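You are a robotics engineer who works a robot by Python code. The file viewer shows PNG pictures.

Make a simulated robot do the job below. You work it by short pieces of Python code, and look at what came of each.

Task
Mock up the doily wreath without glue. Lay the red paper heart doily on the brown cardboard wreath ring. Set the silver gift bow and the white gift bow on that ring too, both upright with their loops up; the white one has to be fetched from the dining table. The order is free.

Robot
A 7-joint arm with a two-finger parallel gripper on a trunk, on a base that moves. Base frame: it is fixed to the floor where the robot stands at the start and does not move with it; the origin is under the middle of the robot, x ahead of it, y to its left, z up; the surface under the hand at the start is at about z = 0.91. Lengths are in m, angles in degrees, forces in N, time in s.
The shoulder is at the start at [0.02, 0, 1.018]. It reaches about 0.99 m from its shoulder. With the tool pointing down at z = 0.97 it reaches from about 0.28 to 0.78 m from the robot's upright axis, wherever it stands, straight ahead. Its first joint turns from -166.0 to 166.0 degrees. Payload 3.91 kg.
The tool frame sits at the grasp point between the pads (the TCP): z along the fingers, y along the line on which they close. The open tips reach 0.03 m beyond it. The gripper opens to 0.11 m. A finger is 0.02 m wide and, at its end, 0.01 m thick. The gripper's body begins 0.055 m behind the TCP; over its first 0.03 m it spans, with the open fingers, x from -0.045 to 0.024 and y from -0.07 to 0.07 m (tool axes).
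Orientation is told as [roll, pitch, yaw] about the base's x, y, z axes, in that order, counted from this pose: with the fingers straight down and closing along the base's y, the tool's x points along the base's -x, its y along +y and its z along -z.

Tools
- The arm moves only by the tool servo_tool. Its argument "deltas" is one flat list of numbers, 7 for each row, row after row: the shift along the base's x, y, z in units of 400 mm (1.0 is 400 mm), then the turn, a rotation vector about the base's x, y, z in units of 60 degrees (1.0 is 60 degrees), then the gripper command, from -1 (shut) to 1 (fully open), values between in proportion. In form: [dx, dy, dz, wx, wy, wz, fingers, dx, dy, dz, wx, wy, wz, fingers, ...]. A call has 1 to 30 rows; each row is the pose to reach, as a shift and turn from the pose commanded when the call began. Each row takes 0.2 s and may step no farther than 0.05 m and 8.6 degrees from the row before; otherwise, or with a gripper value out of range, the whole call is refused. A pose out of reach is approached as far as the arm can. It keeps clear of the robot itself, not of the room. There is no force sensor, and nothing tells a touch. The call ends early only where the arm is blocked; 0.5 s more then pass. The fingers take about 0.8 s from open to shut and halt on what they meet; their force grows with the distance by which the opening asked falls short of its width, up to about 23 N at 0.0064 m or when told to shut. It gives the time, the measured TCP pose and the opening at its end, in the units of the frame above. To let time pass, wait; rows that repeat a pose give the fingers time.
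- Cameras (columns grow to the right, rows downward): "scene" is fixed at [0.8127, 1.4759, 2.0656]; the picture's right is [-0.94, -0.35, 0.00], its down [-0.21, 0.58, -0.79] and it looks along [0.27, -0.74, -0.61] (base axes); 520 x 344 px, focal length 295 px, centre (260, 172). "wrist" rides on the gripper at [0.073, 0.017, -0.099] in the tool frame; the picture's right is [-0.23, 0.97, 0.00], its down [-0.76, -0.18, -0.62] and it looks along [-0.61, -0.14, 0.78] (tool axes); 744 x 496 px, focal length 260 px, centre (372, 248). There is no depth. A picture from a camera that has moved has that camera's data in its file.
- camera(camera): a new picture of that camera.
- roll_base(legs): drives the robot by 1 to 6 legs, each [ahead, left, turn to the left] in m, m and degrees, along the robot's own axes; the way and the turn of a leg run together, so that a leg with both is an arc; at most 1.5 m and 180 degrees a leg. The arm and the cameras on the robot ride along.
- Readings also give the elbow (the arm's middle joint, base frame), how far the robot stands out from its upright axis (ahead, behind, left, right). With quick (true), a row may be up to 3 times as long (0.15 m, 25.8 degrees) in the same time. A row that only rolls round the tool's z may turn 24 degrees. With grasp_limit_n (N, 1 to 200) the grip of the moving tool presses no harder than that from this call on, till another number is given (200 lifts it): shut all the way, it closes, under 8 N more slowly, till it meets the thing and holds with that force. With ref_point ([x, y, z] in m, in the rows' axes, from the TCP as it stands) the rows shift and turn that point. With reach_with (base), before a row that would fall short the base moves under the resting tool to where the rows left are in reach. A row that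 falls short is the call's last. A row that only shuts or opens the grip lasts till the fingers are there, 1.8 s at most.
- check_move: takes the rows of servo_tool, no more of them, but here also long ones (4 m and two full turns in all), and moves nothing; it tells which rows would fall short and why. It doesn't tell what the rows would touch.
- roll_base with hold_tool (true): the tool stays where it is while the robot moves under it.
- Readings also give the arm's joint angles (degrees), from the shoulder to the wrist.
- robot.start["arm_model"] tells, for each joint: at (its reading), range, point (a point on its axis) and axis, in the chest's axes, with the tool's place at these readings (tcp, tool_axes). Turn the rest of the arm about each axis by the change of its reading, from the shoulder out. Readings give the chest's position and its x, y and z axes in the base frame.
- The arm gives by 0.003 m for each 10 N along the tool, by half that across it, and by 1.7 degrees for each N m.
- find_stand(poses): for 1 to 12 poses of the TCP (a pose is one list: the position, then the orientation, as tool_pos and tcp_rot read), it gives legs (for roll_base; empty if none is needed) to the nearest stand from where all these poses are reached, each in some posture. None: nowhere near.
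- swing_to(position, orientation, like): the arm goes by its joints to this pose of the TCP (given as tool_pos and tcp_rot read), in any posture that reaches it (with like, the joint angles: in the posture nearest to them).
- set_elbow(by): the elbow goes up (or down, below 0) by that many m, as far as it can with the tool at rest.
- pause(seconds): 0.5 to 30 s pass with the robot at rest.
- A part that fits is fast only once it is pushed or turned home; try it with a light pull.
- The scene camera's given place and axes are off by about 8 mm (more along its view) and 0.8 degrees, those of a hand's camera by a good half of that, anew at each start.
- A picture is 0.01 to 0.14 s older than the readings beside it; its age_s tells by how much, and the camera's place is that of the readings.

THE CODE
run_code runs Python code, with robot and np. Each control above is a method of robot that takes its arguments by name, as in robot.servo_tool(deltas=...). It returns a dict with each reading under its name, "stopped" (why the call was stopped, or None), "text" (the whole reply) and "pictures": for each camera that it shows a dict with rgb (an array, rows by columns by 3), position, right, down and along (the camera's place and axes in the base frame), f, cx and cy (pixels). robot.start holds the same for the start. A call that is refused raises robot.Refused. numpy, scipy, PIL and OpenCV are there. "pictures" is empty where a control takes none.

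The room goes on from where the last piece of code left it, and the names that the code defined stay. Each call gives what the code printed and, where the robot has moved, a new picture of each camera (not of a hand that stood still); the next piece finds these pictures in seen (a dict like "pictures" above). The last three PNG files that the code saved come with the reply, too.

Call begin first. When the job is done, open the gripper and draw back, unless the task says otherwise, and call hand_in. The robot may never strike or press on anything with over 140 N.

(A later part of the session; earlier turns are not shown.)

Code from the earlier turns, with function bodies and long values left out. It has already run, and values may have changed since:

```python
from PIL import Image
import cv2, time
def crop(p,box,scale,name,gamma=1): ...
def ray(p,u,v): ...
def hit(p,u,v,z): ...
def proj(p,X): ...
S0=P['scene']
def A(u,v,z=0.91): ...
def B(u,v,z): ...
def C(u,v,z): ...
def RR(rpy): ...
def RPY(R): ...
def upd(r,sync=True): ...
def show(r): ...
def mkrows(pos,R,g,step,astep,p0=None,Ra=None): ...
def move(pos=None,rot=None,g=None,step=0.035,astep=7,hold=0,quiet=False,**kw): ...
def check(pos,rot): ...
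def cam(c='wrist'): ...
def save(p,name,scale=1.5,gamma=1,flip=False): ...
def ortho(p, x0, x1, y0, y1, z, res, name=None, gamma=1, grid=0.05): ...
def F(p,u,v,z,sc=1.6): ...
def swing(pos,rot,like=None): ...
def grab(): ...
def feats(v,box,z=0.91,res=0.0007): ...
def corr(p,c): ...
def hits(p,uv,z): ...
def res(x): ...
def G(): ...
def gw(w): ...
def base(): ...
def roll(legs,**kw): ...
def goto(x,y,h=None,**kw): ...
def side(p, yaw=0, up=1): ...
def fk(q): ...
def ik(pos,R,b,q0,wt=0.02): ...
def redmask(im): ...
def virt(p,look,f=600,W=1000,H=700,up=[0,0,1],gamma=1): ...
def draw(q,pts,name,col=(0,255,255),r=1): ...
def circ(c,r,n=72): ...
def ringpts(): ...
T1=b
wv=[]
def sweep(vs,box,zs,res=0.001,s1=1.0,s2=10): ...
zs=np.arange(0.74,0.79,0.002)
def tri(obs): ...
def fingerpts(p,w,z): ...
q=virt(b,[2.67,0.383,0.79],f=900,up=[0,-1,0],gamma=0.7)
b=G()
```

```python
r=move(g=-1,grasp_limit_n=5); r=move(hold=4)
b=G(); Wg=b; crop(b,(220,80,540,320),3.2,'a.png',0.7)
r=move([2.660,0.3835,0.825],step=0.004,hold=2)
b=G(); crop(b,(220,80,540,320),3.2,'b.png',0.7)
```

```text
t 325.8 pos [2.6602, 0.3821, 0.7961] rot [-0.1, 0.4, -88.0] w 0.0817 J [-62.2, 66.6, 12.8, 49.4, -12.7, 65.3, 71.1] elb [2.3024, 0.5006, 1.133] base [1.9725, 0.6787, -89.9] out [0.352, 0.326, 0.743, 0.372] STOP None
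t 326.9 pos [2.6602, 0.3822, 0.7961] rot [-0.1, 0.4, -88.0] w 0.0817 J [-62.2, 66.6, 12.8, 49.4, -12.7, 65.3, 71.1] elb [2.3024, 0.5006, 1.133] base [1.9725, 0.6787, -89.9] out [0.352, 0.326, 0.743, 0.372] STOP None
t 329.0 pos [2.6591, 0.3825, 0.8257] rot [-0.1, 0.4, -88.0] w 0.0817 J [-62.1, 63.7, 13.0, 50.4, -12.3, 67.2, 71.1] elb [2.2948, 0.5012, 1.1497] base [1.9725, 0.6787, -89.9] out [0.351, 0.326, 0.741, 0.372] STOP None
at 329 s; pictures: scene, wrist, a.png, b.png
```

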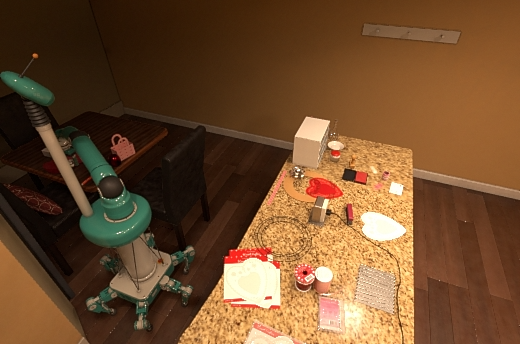

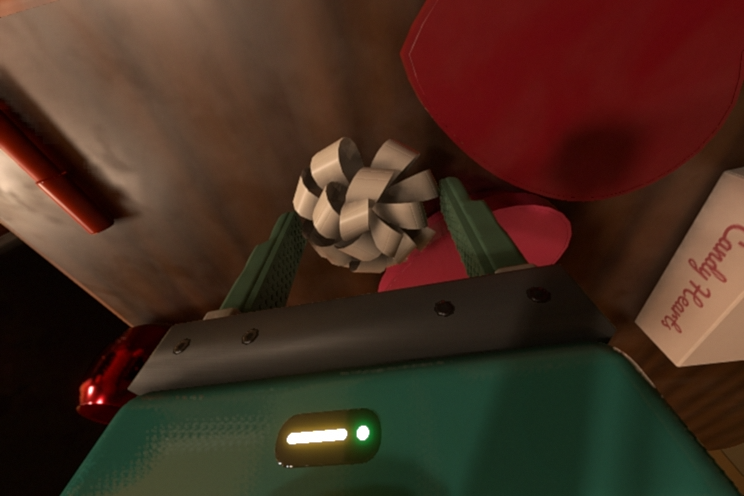

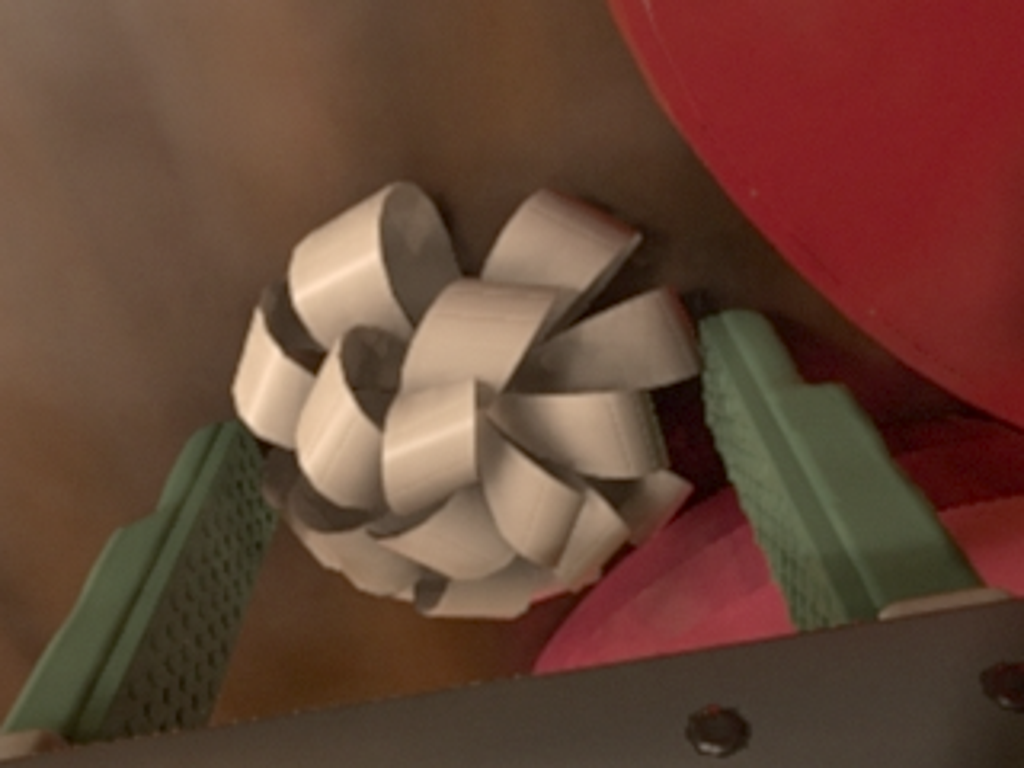

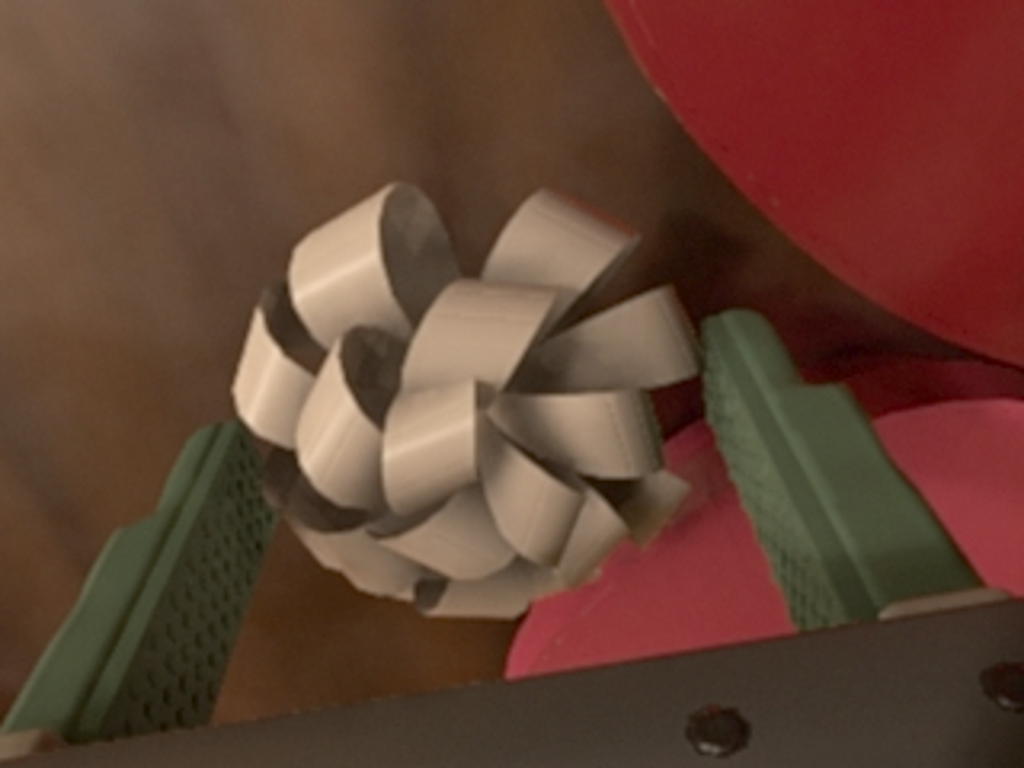

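```python
r=move([2.660,0.3835,0.92],step=0.012)
b=G(); ortho(b,2.60,2.84,0.26,0.50,0.80,0.0005,'a.png',0.7,grid=0.02)
r=move([2.58,0.42,1.08],[0,0,-70],step=0.025)
r=move([2.42,0.48,1.27],[0,0,-45],step=0.025)
r=goto(1.78,0.69,-90)
r=goto(1.57,0.69,-90)
b=G(); crop(b,(220,80,540,320),3.2,'b.png',0.7)
```

```text
t 331.1 pos [2.6592, 0.3824, 0.92] rot [-0.1, 0.4, -88.0] w 0.0817 J [-61.5, 58.4, 15.3, 46.8, -13.1, 76.2, 71.1] elb [2.2818, 0.5042, 1.1838] base [1.9725, 0.6787, -89.9] out [0.35, 0.326, 0.741, 0.372] STOP None
t 333.2 pos [2.5799, 0.4185, 1.0791] rot [0.1, 0.3, -70.2] w 0.0817 J [-56.3, 36.2, 20.3, 63.7, -11.5, 81.9, 54.8] elb [2.1922, 0.5326, 1.3024] base [1.9725, 0.6787, -89.9] out [0.326, 0.326, 0.666, 0.372] STOP None
t 335.8 pos [2.4186, 0.4796, 1.27] rot [0.3, 0.0, -45.1] w 0.0817 J [-45.7, 7.8, 25.4, 76.1, -3.2, 96.6, 25.7] elb [2.0473, 0.6153, 1.3901] base [1.9726, 0.6787, -89.9] out [0.326, 0.326, 0.501, 0.372] STOP None
t 339.4 pos [2.2246, 0.4903, 1.2714] rot [0.2, 0.0, -45.1] w 0.0817 J [-45.7, 7.7, 25.4, 76.2, -3.2, 96.7, 25.8] elb [1.8543, 0.6228, 1.3897] base [1.7792, 0.6886, -89.9] out [0.325, 0.324, 0.5, 0.372] STOP None
t 343.3 pos [2.0144, 0.4913, 1.2693] rot [0.2, 0.0, -45.1] w 0.0817 J [-45.7, 7.7, 25.4, 76.2, -3.2, 96.6, 25.7] elb [1.6445, 0.6255, 1.3885] base [1.5702, 0.692, -89.9] out [0.316, 0.315, 0.501, 0.371] STOP None
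at 343 s; pictures: scene, wrist, a.png, b.png
```

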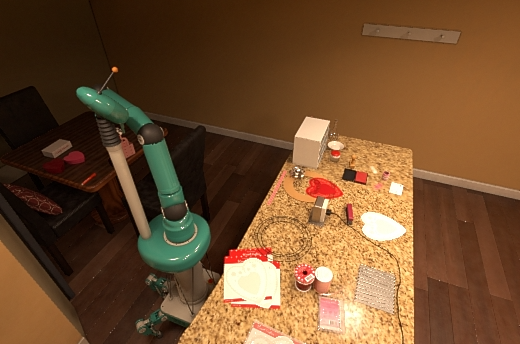

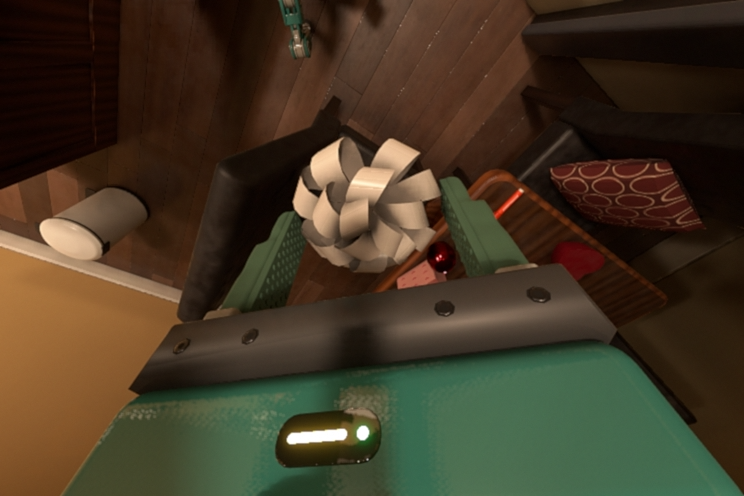

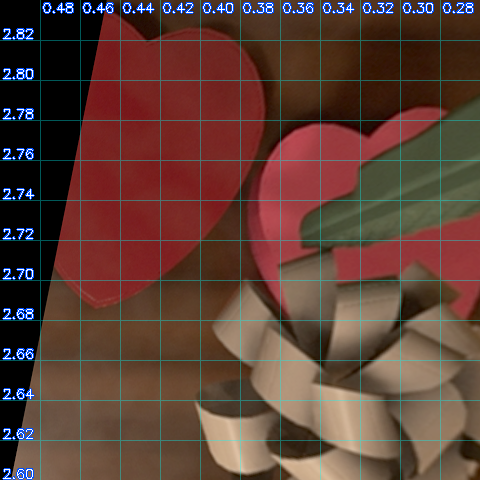

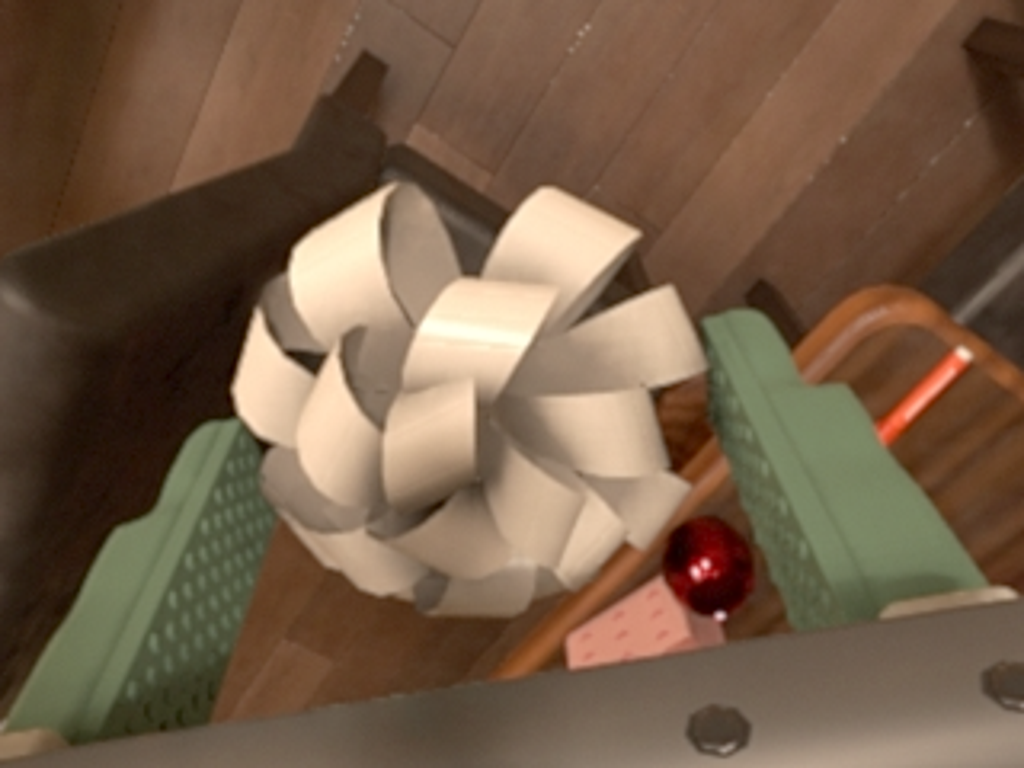

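```python
ortho(Wg,2.60,2.73,0.32,0.45,0.773,0.0002,'c.png',0.7,grid=0.02); print(Wg['tp'])
r=move([1.75,0.27,1.27],[0,0,-70],step=0.03)
r=move([1.40,0.26,1.25],[0,0,-90],step=0.03)
r=move([1.12,0.23,1.12],[0,0,-90],step=0.025)
r=move([1.105,0.2265,1.03],[0,0,-90],step=0.015,hold=2)
b=G(); draw(virt(b,[1.09,0.2,0.915],f=500,up=[0,-1,0]),ringpts(),'a.png')
r=move([1.105,0.2265,0.975],[0,0,-90],step=0.01,hold=2)
b=G(); draw(virt(b,[1.09,0.22,0.915],f=500,up=[0,-1,0]),ringpts(),'b.png')
```

```text
[2.6602 0.3822 0.7961]
t 346.3 pos [1.748, 0.2703, 1.2717] rot [-0.3, -0.1, -69.8] w 0.0817 J [-20.8, 0.9, 3.2, 83.4, -0.3, 95.7, 4.0] elb [1.5876, 0.6303, 1.3953] base [1.5702, 0.692, -89.9] out [0.474, 0.315, 0.372, 0.371] STOP None
t 349.2 pos [1.3986, 0.262, 1.2508] rot [0.0, -0.1, -90.2] w 0.0817 J [2.5, 1.2, -20.7, 86.0, 0.5, 92.9, -22.9] elb [1.551, 0.6285, 1.3979] base [1.5702, 0.692, -89.9] out [0.481, 0.315, 0.372, 0.371] STOP None
t 352.2 pos [1.1195, 0.2314, 1.1225] rot [-0.1, -0.1, -90.1] w 0.0817 J [28.5, 33.3, -29.5, 64.2, 15.8, 86.1, -54.7] elb [1.4401, 0.471, 1.3143] base [1.5703, 0.692, -89.9] out [0.513, 0.315, 0.372, 0.509] STOP None
t 354.0 pos [1.1052, 0.2278, 1.0312] rot [-0.1, -0.1, -90.1] w 0.0817 J [29.3, 37.0, -27.8, 71.4, 17.0, 75.4, -56.3] elb [1.4289, 0.4588, 1.3056] base [1.5702, 0.692, -89.9] out [0.517, 0.315, 0.372, 0.523] STOP None
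t 355.7 pos [1.1053, 0.228, 0.9754] rot [-0.1, -0.1, -90.2] w 0.0817 J [29.5, 39.2, -26.7, 76.0, 17.7, 68.8, -57.1] elb [1.4244, 0.4479, 1.2923] base [1.5702, 0.6919, -89.9] out [0.519, 0.315, 0.372, 0.523] STOP None
at 356 s; pictures: scene, wrist, c.png, a.png, b.png
```

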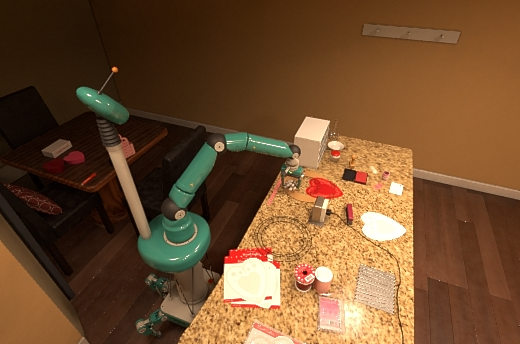

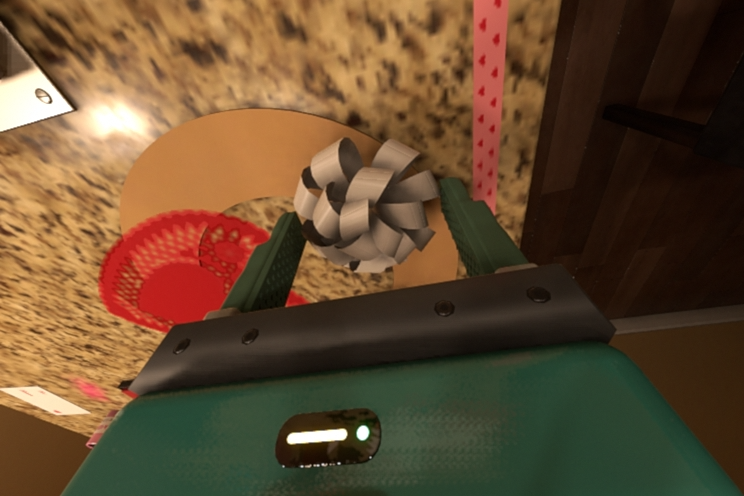

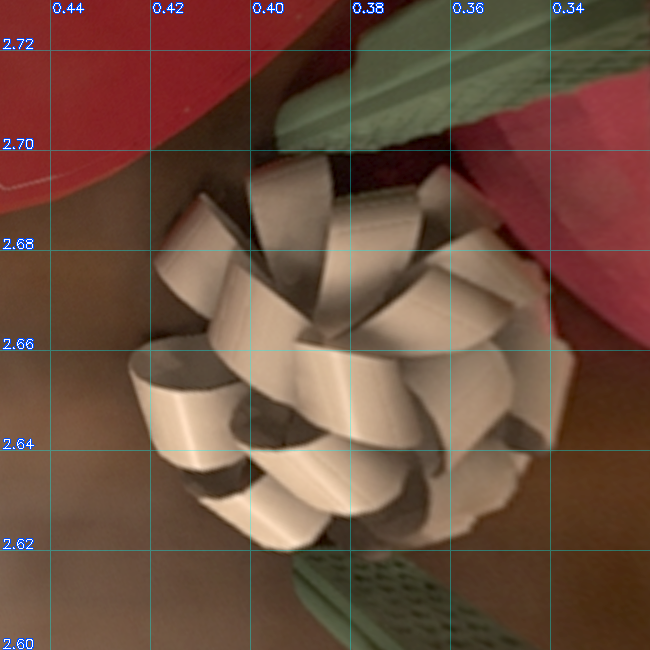

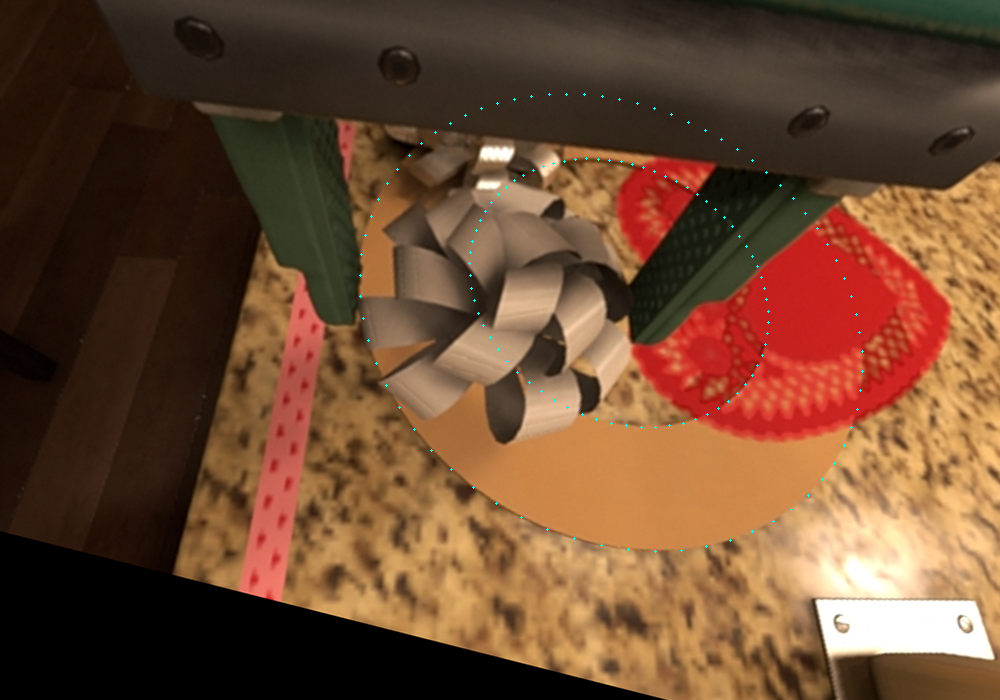

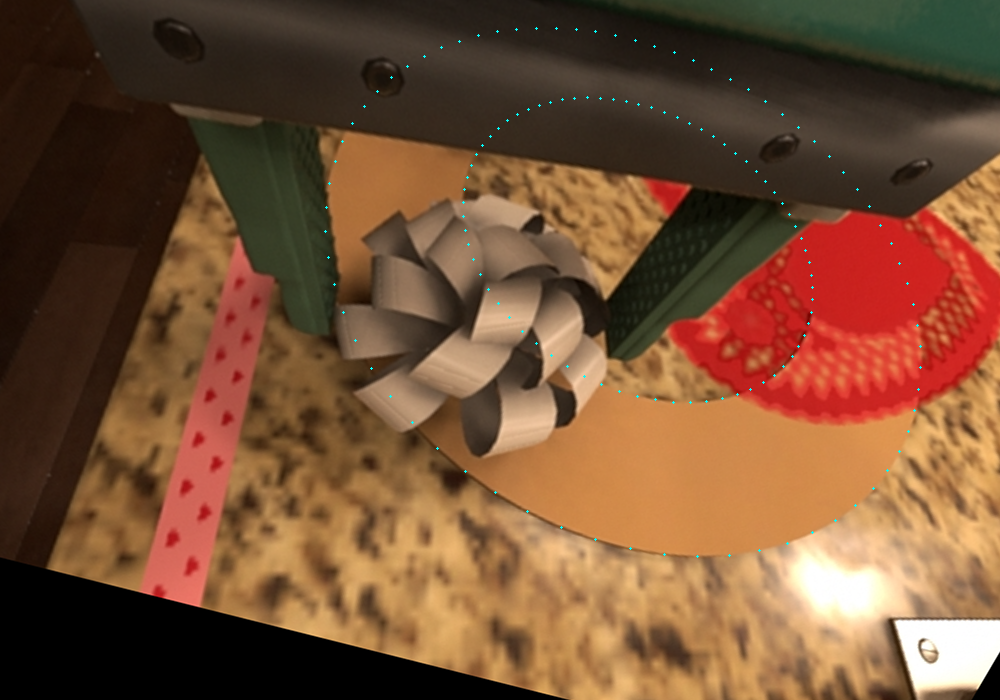

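```python
r=move([1.105,0.2255,0.957],step=0.005,hold=1)
r=move([1.105,0.2255,0.950],step=0.002,hold=2)
b=G(); crop(b,(220,80,540,320),3,'a.png')
r=move(g=gw(0.092),hold=3); r=move(g=1,hold=3)
b=G(); crop(b,(220,80,540,320),3,'b.png')
r=move([1.105,0.2255,1.00],step=0.006,hold=1)
r=move([1.09,0.20,1.10],step=0.02,hold=1)
r=move([1.07,0.13,1.16],[0,0,-90],step=0.02,hold=2)
b=G(); E1=b; ortho(b,0.78,1.23,-0.04,0.34,0.92,0.0005,'c.png')
```

```text
t 357.0 pos [1.1042, 0.2263, 0.9579] rot [-0.1, -0.1, -90.2] w 0.0817 J [29.7, 40.2, -26.2, 76.8, 18.1, 67.0, -57.3] elb [1.421, 0.4455, 1.2876] base [1.5702, 0.6919, -89.9] out [0.52, 0.315, 0.372, 0.524] STOP None
t 358.3 pos [1.1049, 0.2263, 0.9514] rot [-0.1, -0.1, -90.1] w 0.0817 J [29.7, 40.5, -26.0, 77.4, 18.2, 66.1, -57.4] elb [1.4181, 0.4416, 1.2825] base [1.5702, 0.6919, -89.9] out [0.52, 0.315, 0.372, 0.523] STOP None
t 359.5 pos [1.1049, 0.2263, 0.9514] rot [-0.1, -0.1, -90.2] w 0.0917 J [29.7, 40.5, -26.0, 77.4, 18.2, 66.1, -57.4] elb [1.4181, 0.4416, 1.2825] base [1.5702, 0.6919, -89.9] out [0.52, 0.315, 0.372, 0.527] STOP None
t 360.7 pos [1.1049, 0.2263, 0.9514] rot [-0.1, -0.1, -90.2] w 0.1096 J [29.7, 40.5, -26.0, 77.4, 18.2, 66.1, -57.4] elb [1.4181, 0.4416, 1.2825] base [1.5702, 0.6919, -89.9] out [0.52, 0.315, 0.372, 0.536] STOP None
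t 362.9 pos [1.1039, 0.2268, 1.002] rot [-0.1, -0.1, -90.1] w 0.1096 J [28.7, 38.3, -28.3, 74.0, 18.1, 71.9, -57.1] elb [1.4259, 0.4517, 1.2928] base [1.5702, 0.6919, -89.9] out [0.519, 0.315, 0.372, 0.537] STOP None
t 364.6 pos [1.0884, 0.2018, 1.1009] rot [0.0, -0.1, -90.1] w 0.1096 J [32.3, 41.4, -27.6, 53.6, 17.9, 88.4, -53.9] elb [1.4066, 0.4462, 1.2788] base [1.5702, 0.6919, -89.9] out [0.544, 0.315, 0.372, 0.552] STOP None
!! short time: 365.8
tool_pos: [1.0777, 0.1563, 1.1394]
tcp_rot: [-0.1, -0.1, -90.0]
gripper_width: 0.1096
joint angles: [41.4, 60.3, -24.2, 10.9, 22.3, 109.6, -45.8]
elbow: [1.3279, 0.4213, 1.1739]
out of reach, approached as far as the arm can: row 4 (row 4: the arm is stretched; short by 0.016 m and 0.0 degrees)
joints allow a turn about the tool's z of: [220.0, -120.0]
robot x, y, heading: [1.5702, 0.692, -89.9]
stands out: [0.591, 0.315, 0.372, 0.564]
chest position: [1.5687, 0.6924, 1.0166]
chest axes: [[0.0035, -1.0, -0.0001], [1.0, 0.0035, 0.0001], [-0.0001, -0.0001, 1.0]]
at 366 s; pictures: scene, wrist, a.png, b.png, c.png
```

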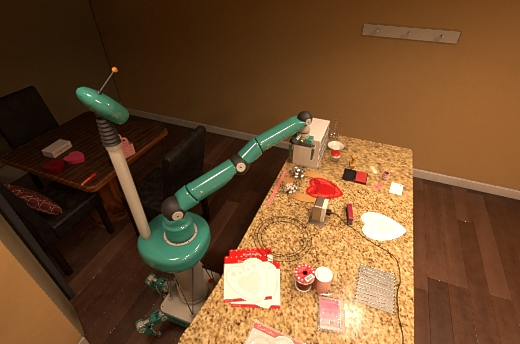

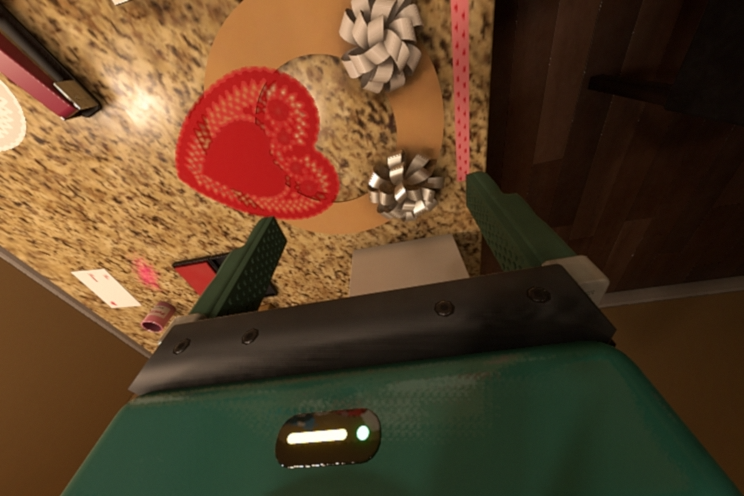

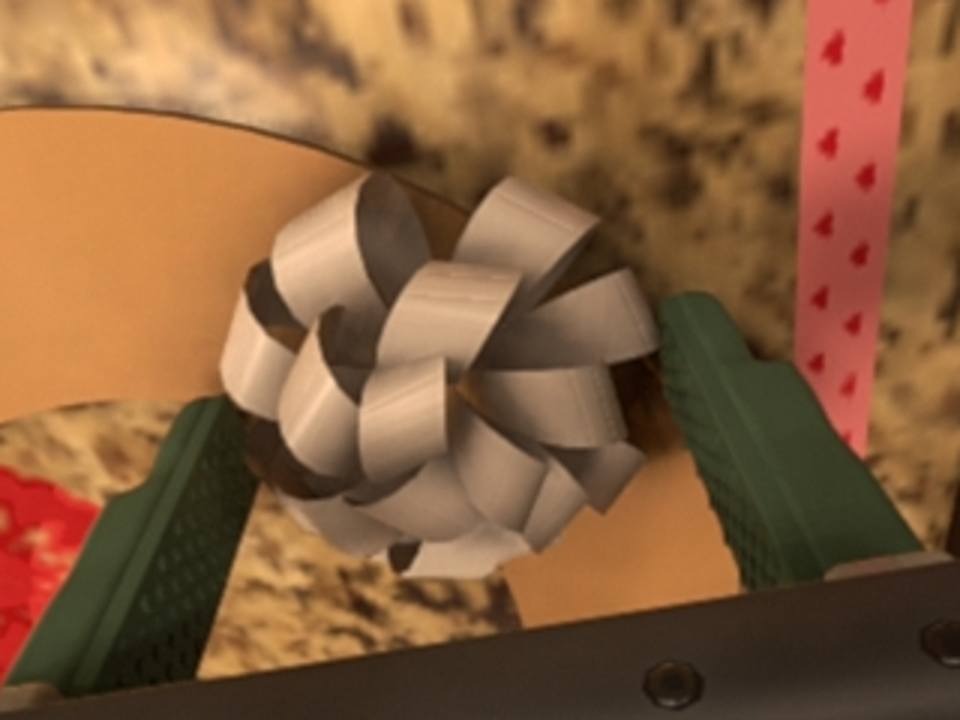

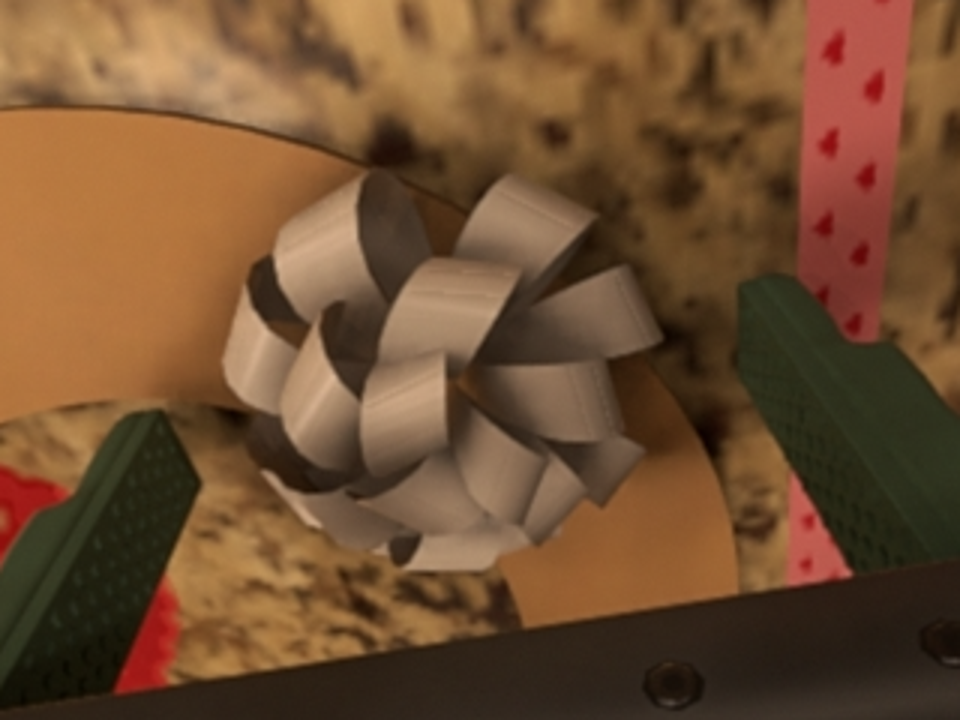

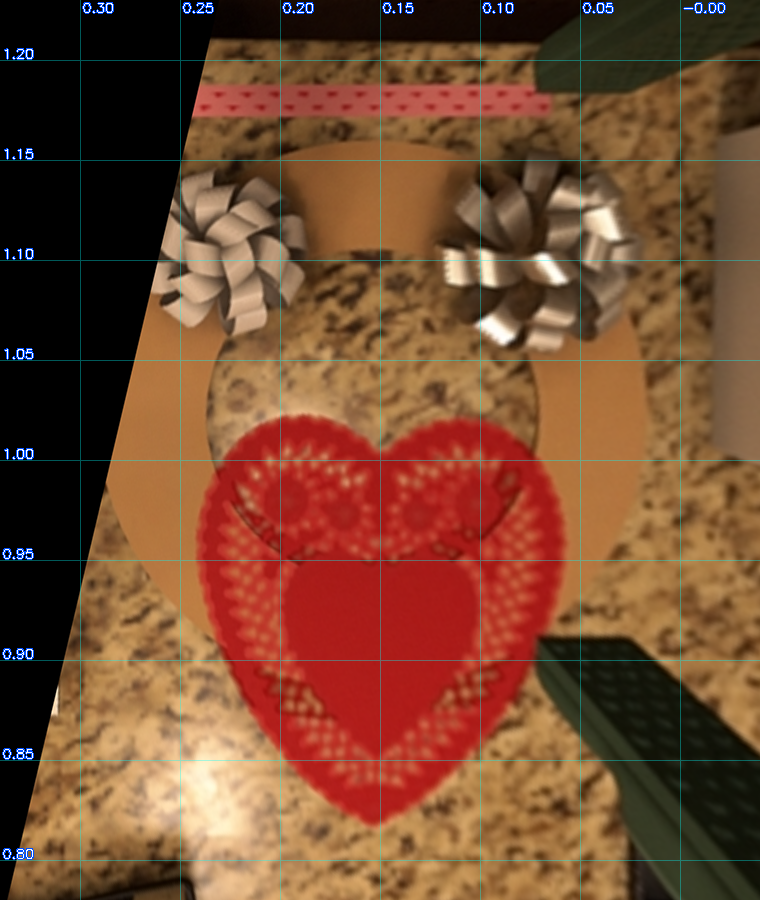

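```python
r=move([1.08,0.22,1.08],[0,0,-90],step=0.02)
r=move([1.0,0.19,1.03],[0,0,-110],step=0.015,hold=2)
b=G(); draw(virt(b,[0.95,0.17,0.915],f=800,up=[0,0,1]),None,'a.png')
ortho(b,0.79,1.06,0.02,0.30,0.916,0.0003,'b.png',grid=0)
r=move([1.08,0.22,1.10],[0,0,-100],step=0.02)
```

```text
t 367.4 pos [1.0805, 0.2204, 1.0804] rot [0.0, -0.2, -90.0] w 0.1096 J [31.9, 40.4, -29.6, 59.1, 18.9, 84.6, -56.9] elb [1.4082, 0.453, 1.2861] base [1.5702, 0.6919, -89.9] out [0.524, 0.315, 0.372, 0.561] STOP None
t 369.5 pos [1.0003, 0.1916, 1.0283] rot [0.3, 0.1, -110.0] w 0.1096 J [43.4, 61.9, -28.8, 26.2, 25.6, 94.8, -35.5] elb [1.3152, 0.4287, 1.1656] base [1.5702, 0.6919, -89.9] out [0.553, 0.315, 0.372, 0.642] STOP None
t 371.1 pos [1.0794, 0.2219, 1.0989] rot [0.4, -0.2, -99.9] w 0.1096 J [32.6, 40.5, -29.9, 56.0, 19.1, 87.8, -46.8] elb [1.4078, 0.4533, 1.283] base [1.5702, 0.6919, -89.9] out [0.523, 0.315, 0.372, 0.563] STOP None
at 371 s; pictures: scene, wrist, a.png, b.png
```

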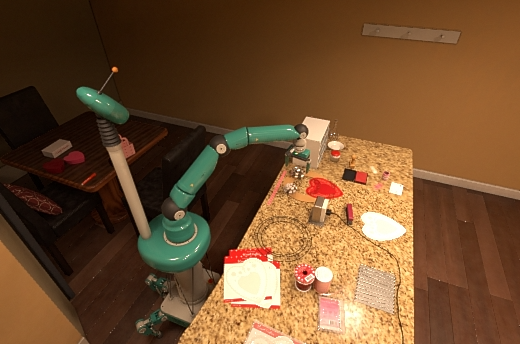

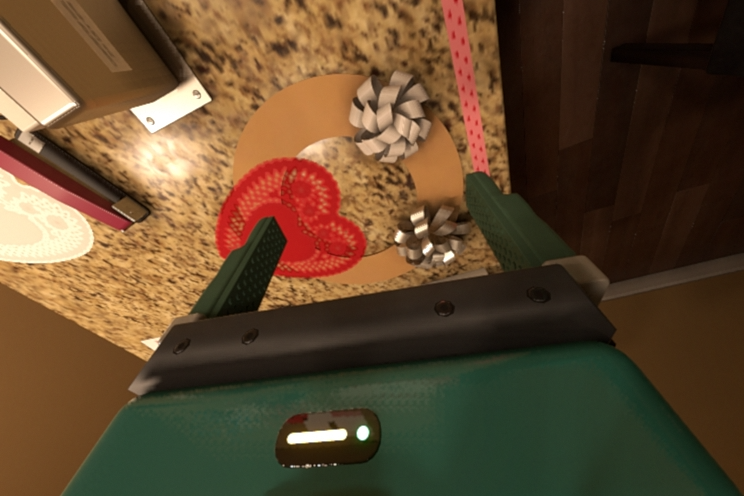

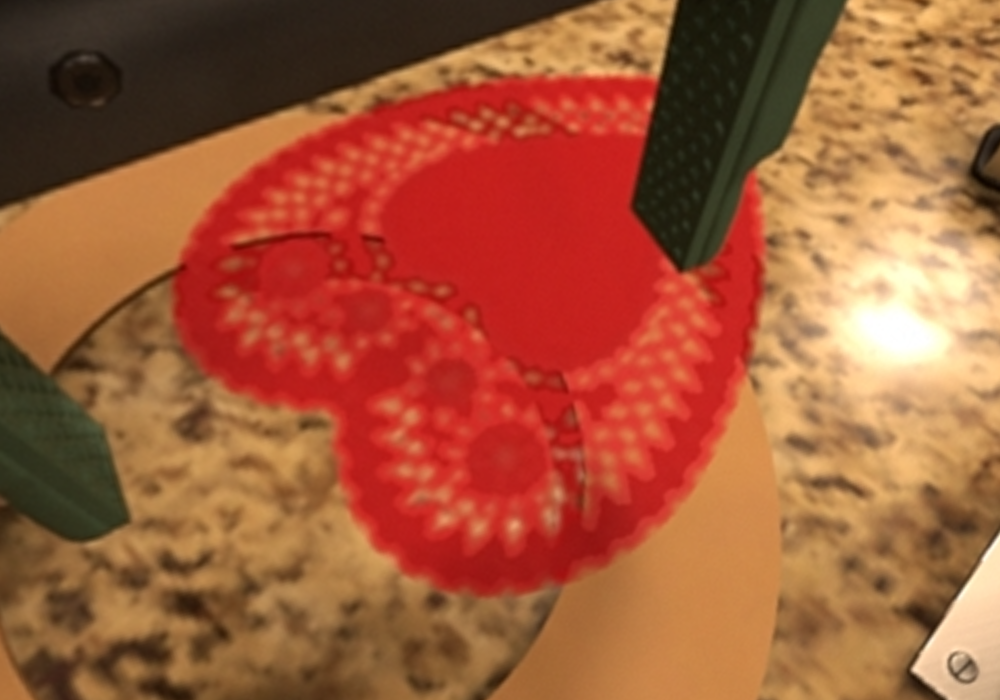

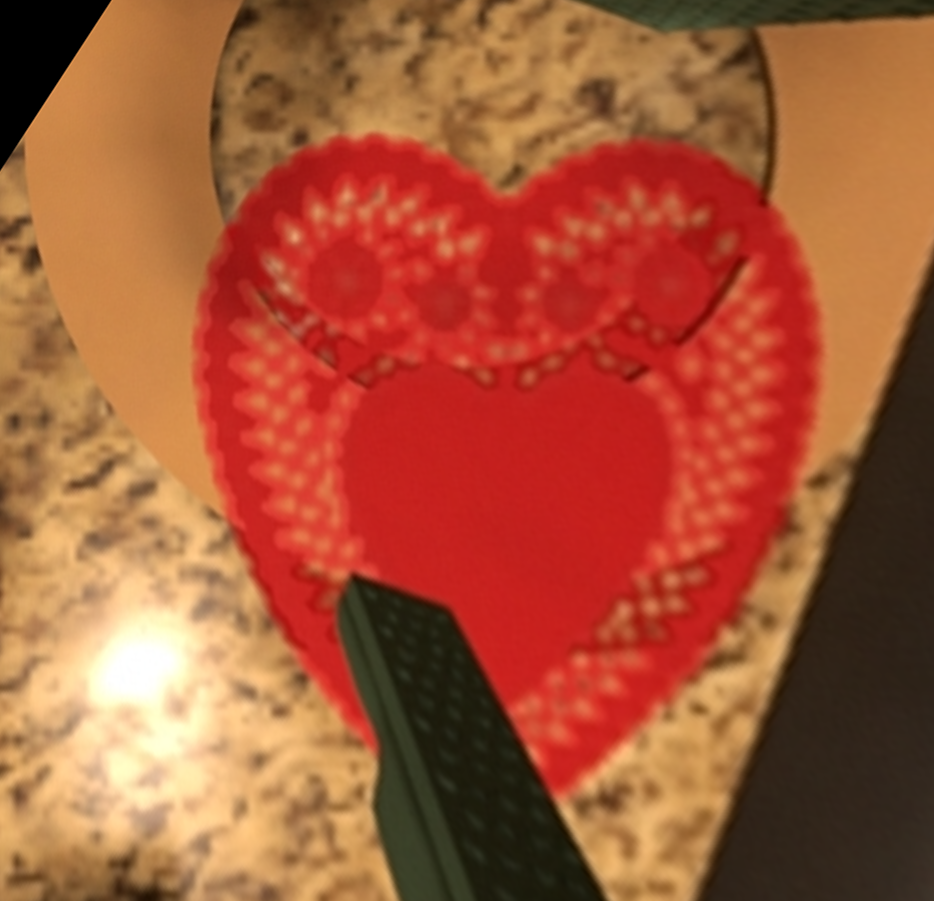

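```python
r=move([1.16,0.26,1.20],[0,0,-100],step=0.025)
b=G(); ortho(b,0.78,1.23,-0.04,0.34,0.92,0.0005,'a.png')
r=move([1.42,0.28,1.28],[0,0,-90],step=0.03)
robot.pause(seconds=4)
S1=cam('scene')
def cr(p,box,sc,g=1): 
    im=(255*(p['rgb'][box[1]:box[3],box[0]:box[2]]/255.)**g).astype(np.uint8); return cv2.resize(im,None,fx=sc,fy=sc,interpolation=cv2.INTER_CUBIC)
Image.fromarray(np.hstack([cr(S0,(215,105,425,344),3.2),cr(S1,(215,105,425,344),3.2)])).save('b.png')
Image.fromarray(np.hstack([cr(S0,(0,80,220,290),3,0.55),cr(S1,(0,80,220,290),3,0.55)])).save('c.png')
```

```text
t 372.7 pos [1.1586, 0.2613, 1.2007] rot [0.4, -0.1, -100.0] w 0.1096 J [25.0, 25.0, -31.3, 65.4, 12.9, 93.0, -43.0] elb [1.4697, 0.5092, 1.3444] base [1.5701, 0.6919, -89.9] out [0.485, 0.315, 0.371, 0.483] STOP None
t 375.1 pos [1.4193, 0.2801, 1.2779] rot [0.2, 0.2, -90.0] w 0.1096 J [1.5, -2.0, -19.0, 85.3, -0.6, 96.8, -20.5] elb [1.5556, 0.6483, 1.3982] base [1.5701, 0.6919, -89.9] out [0.461, 0.315, 0.372, 0.371] STOP None
at 379 s; pictures: scene, wrist, a.png, b.png, c.png
```

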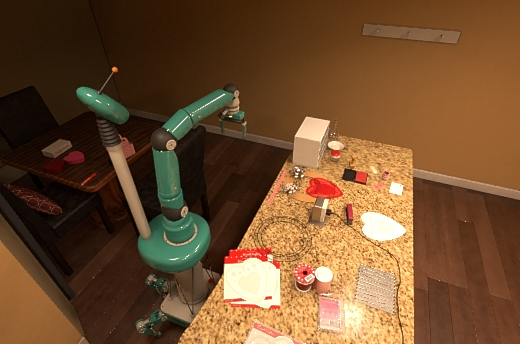

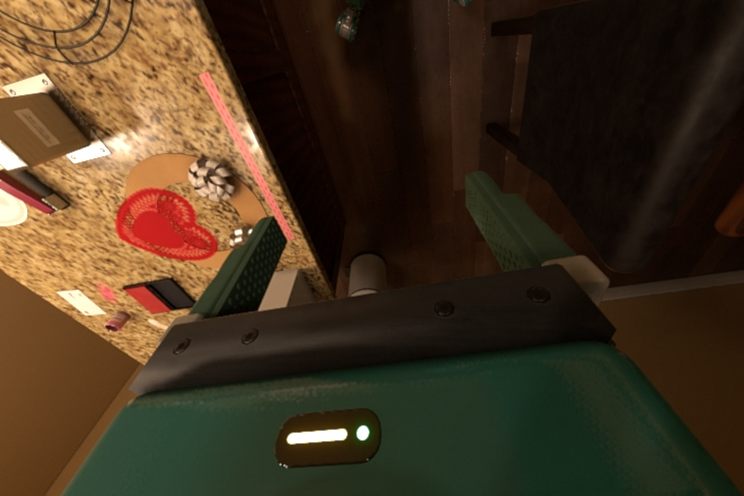

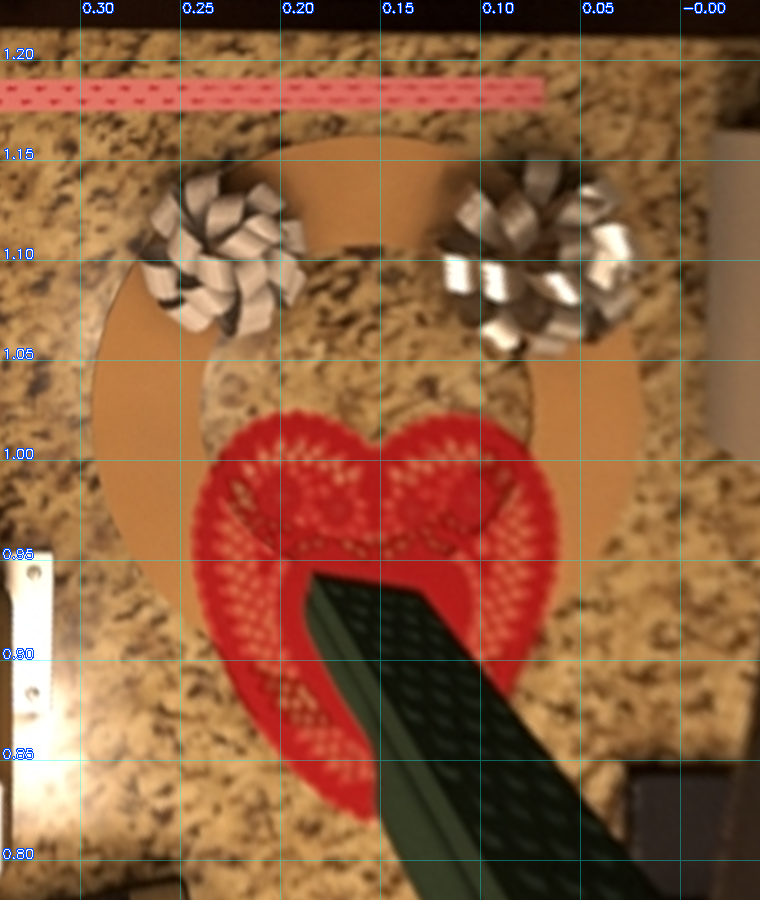

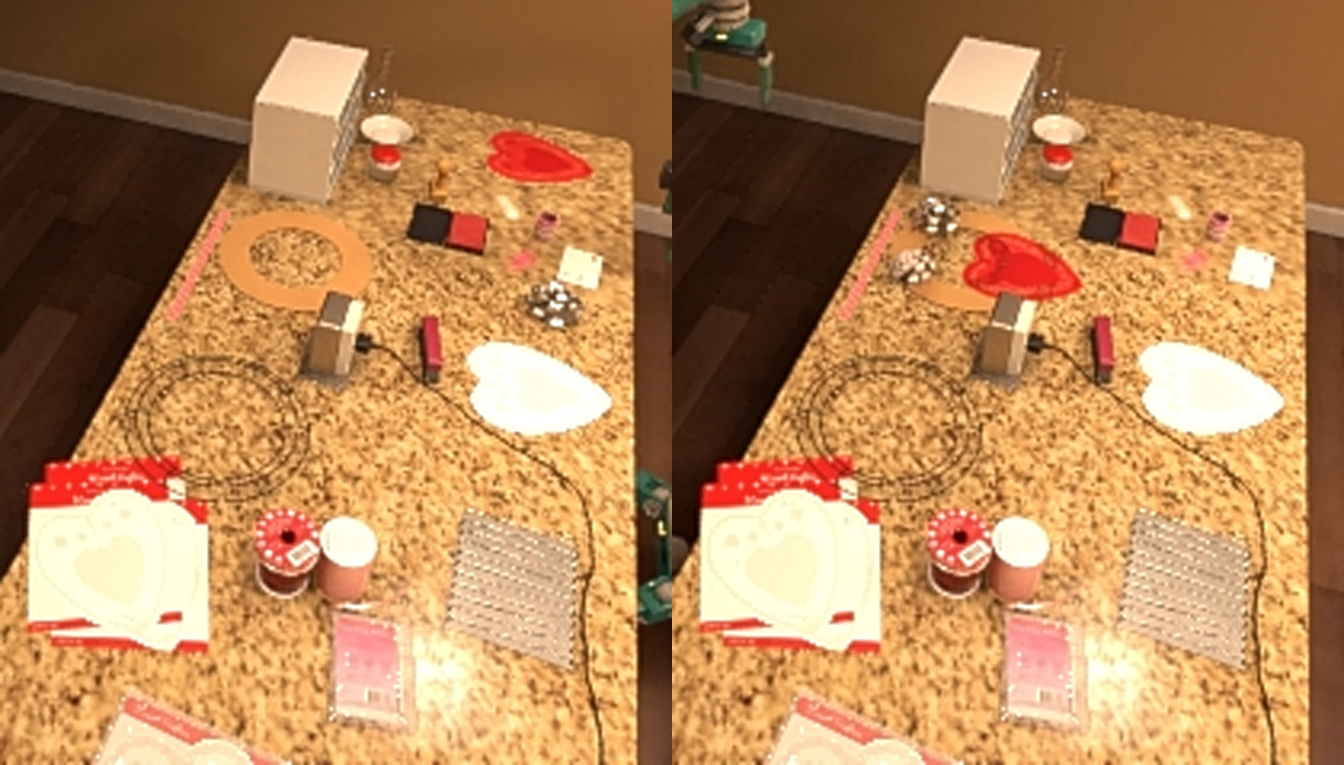

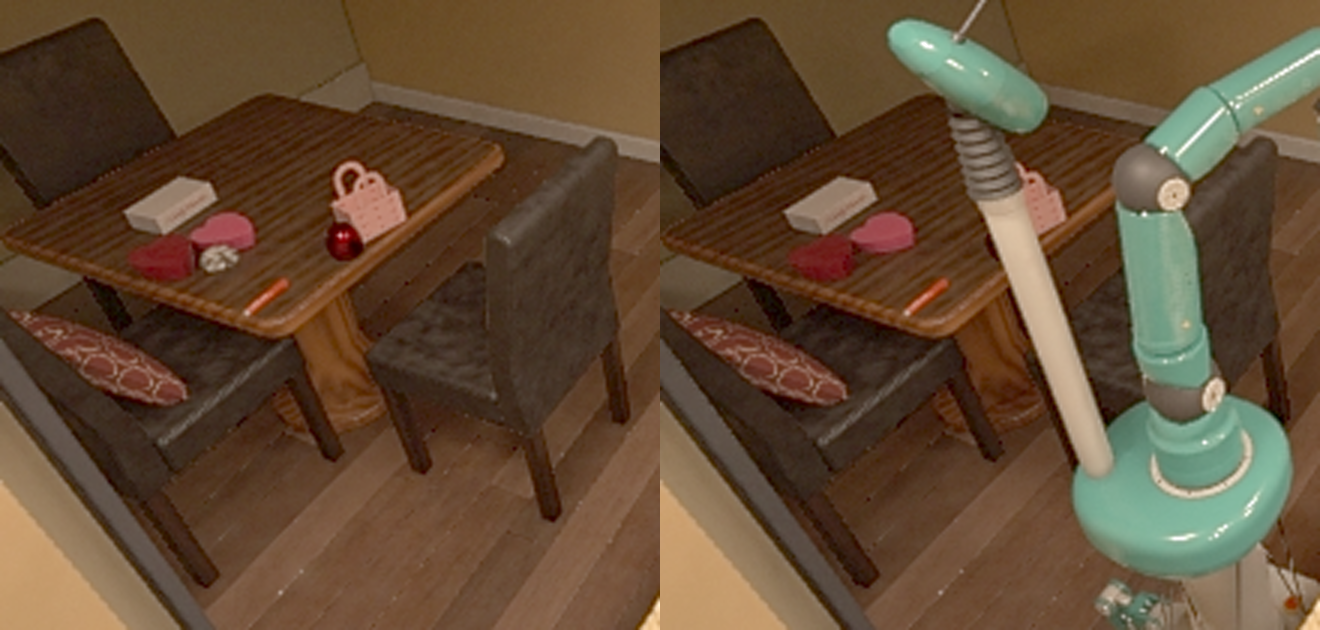

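Request:
hand_in()

```text
Handed in.
```

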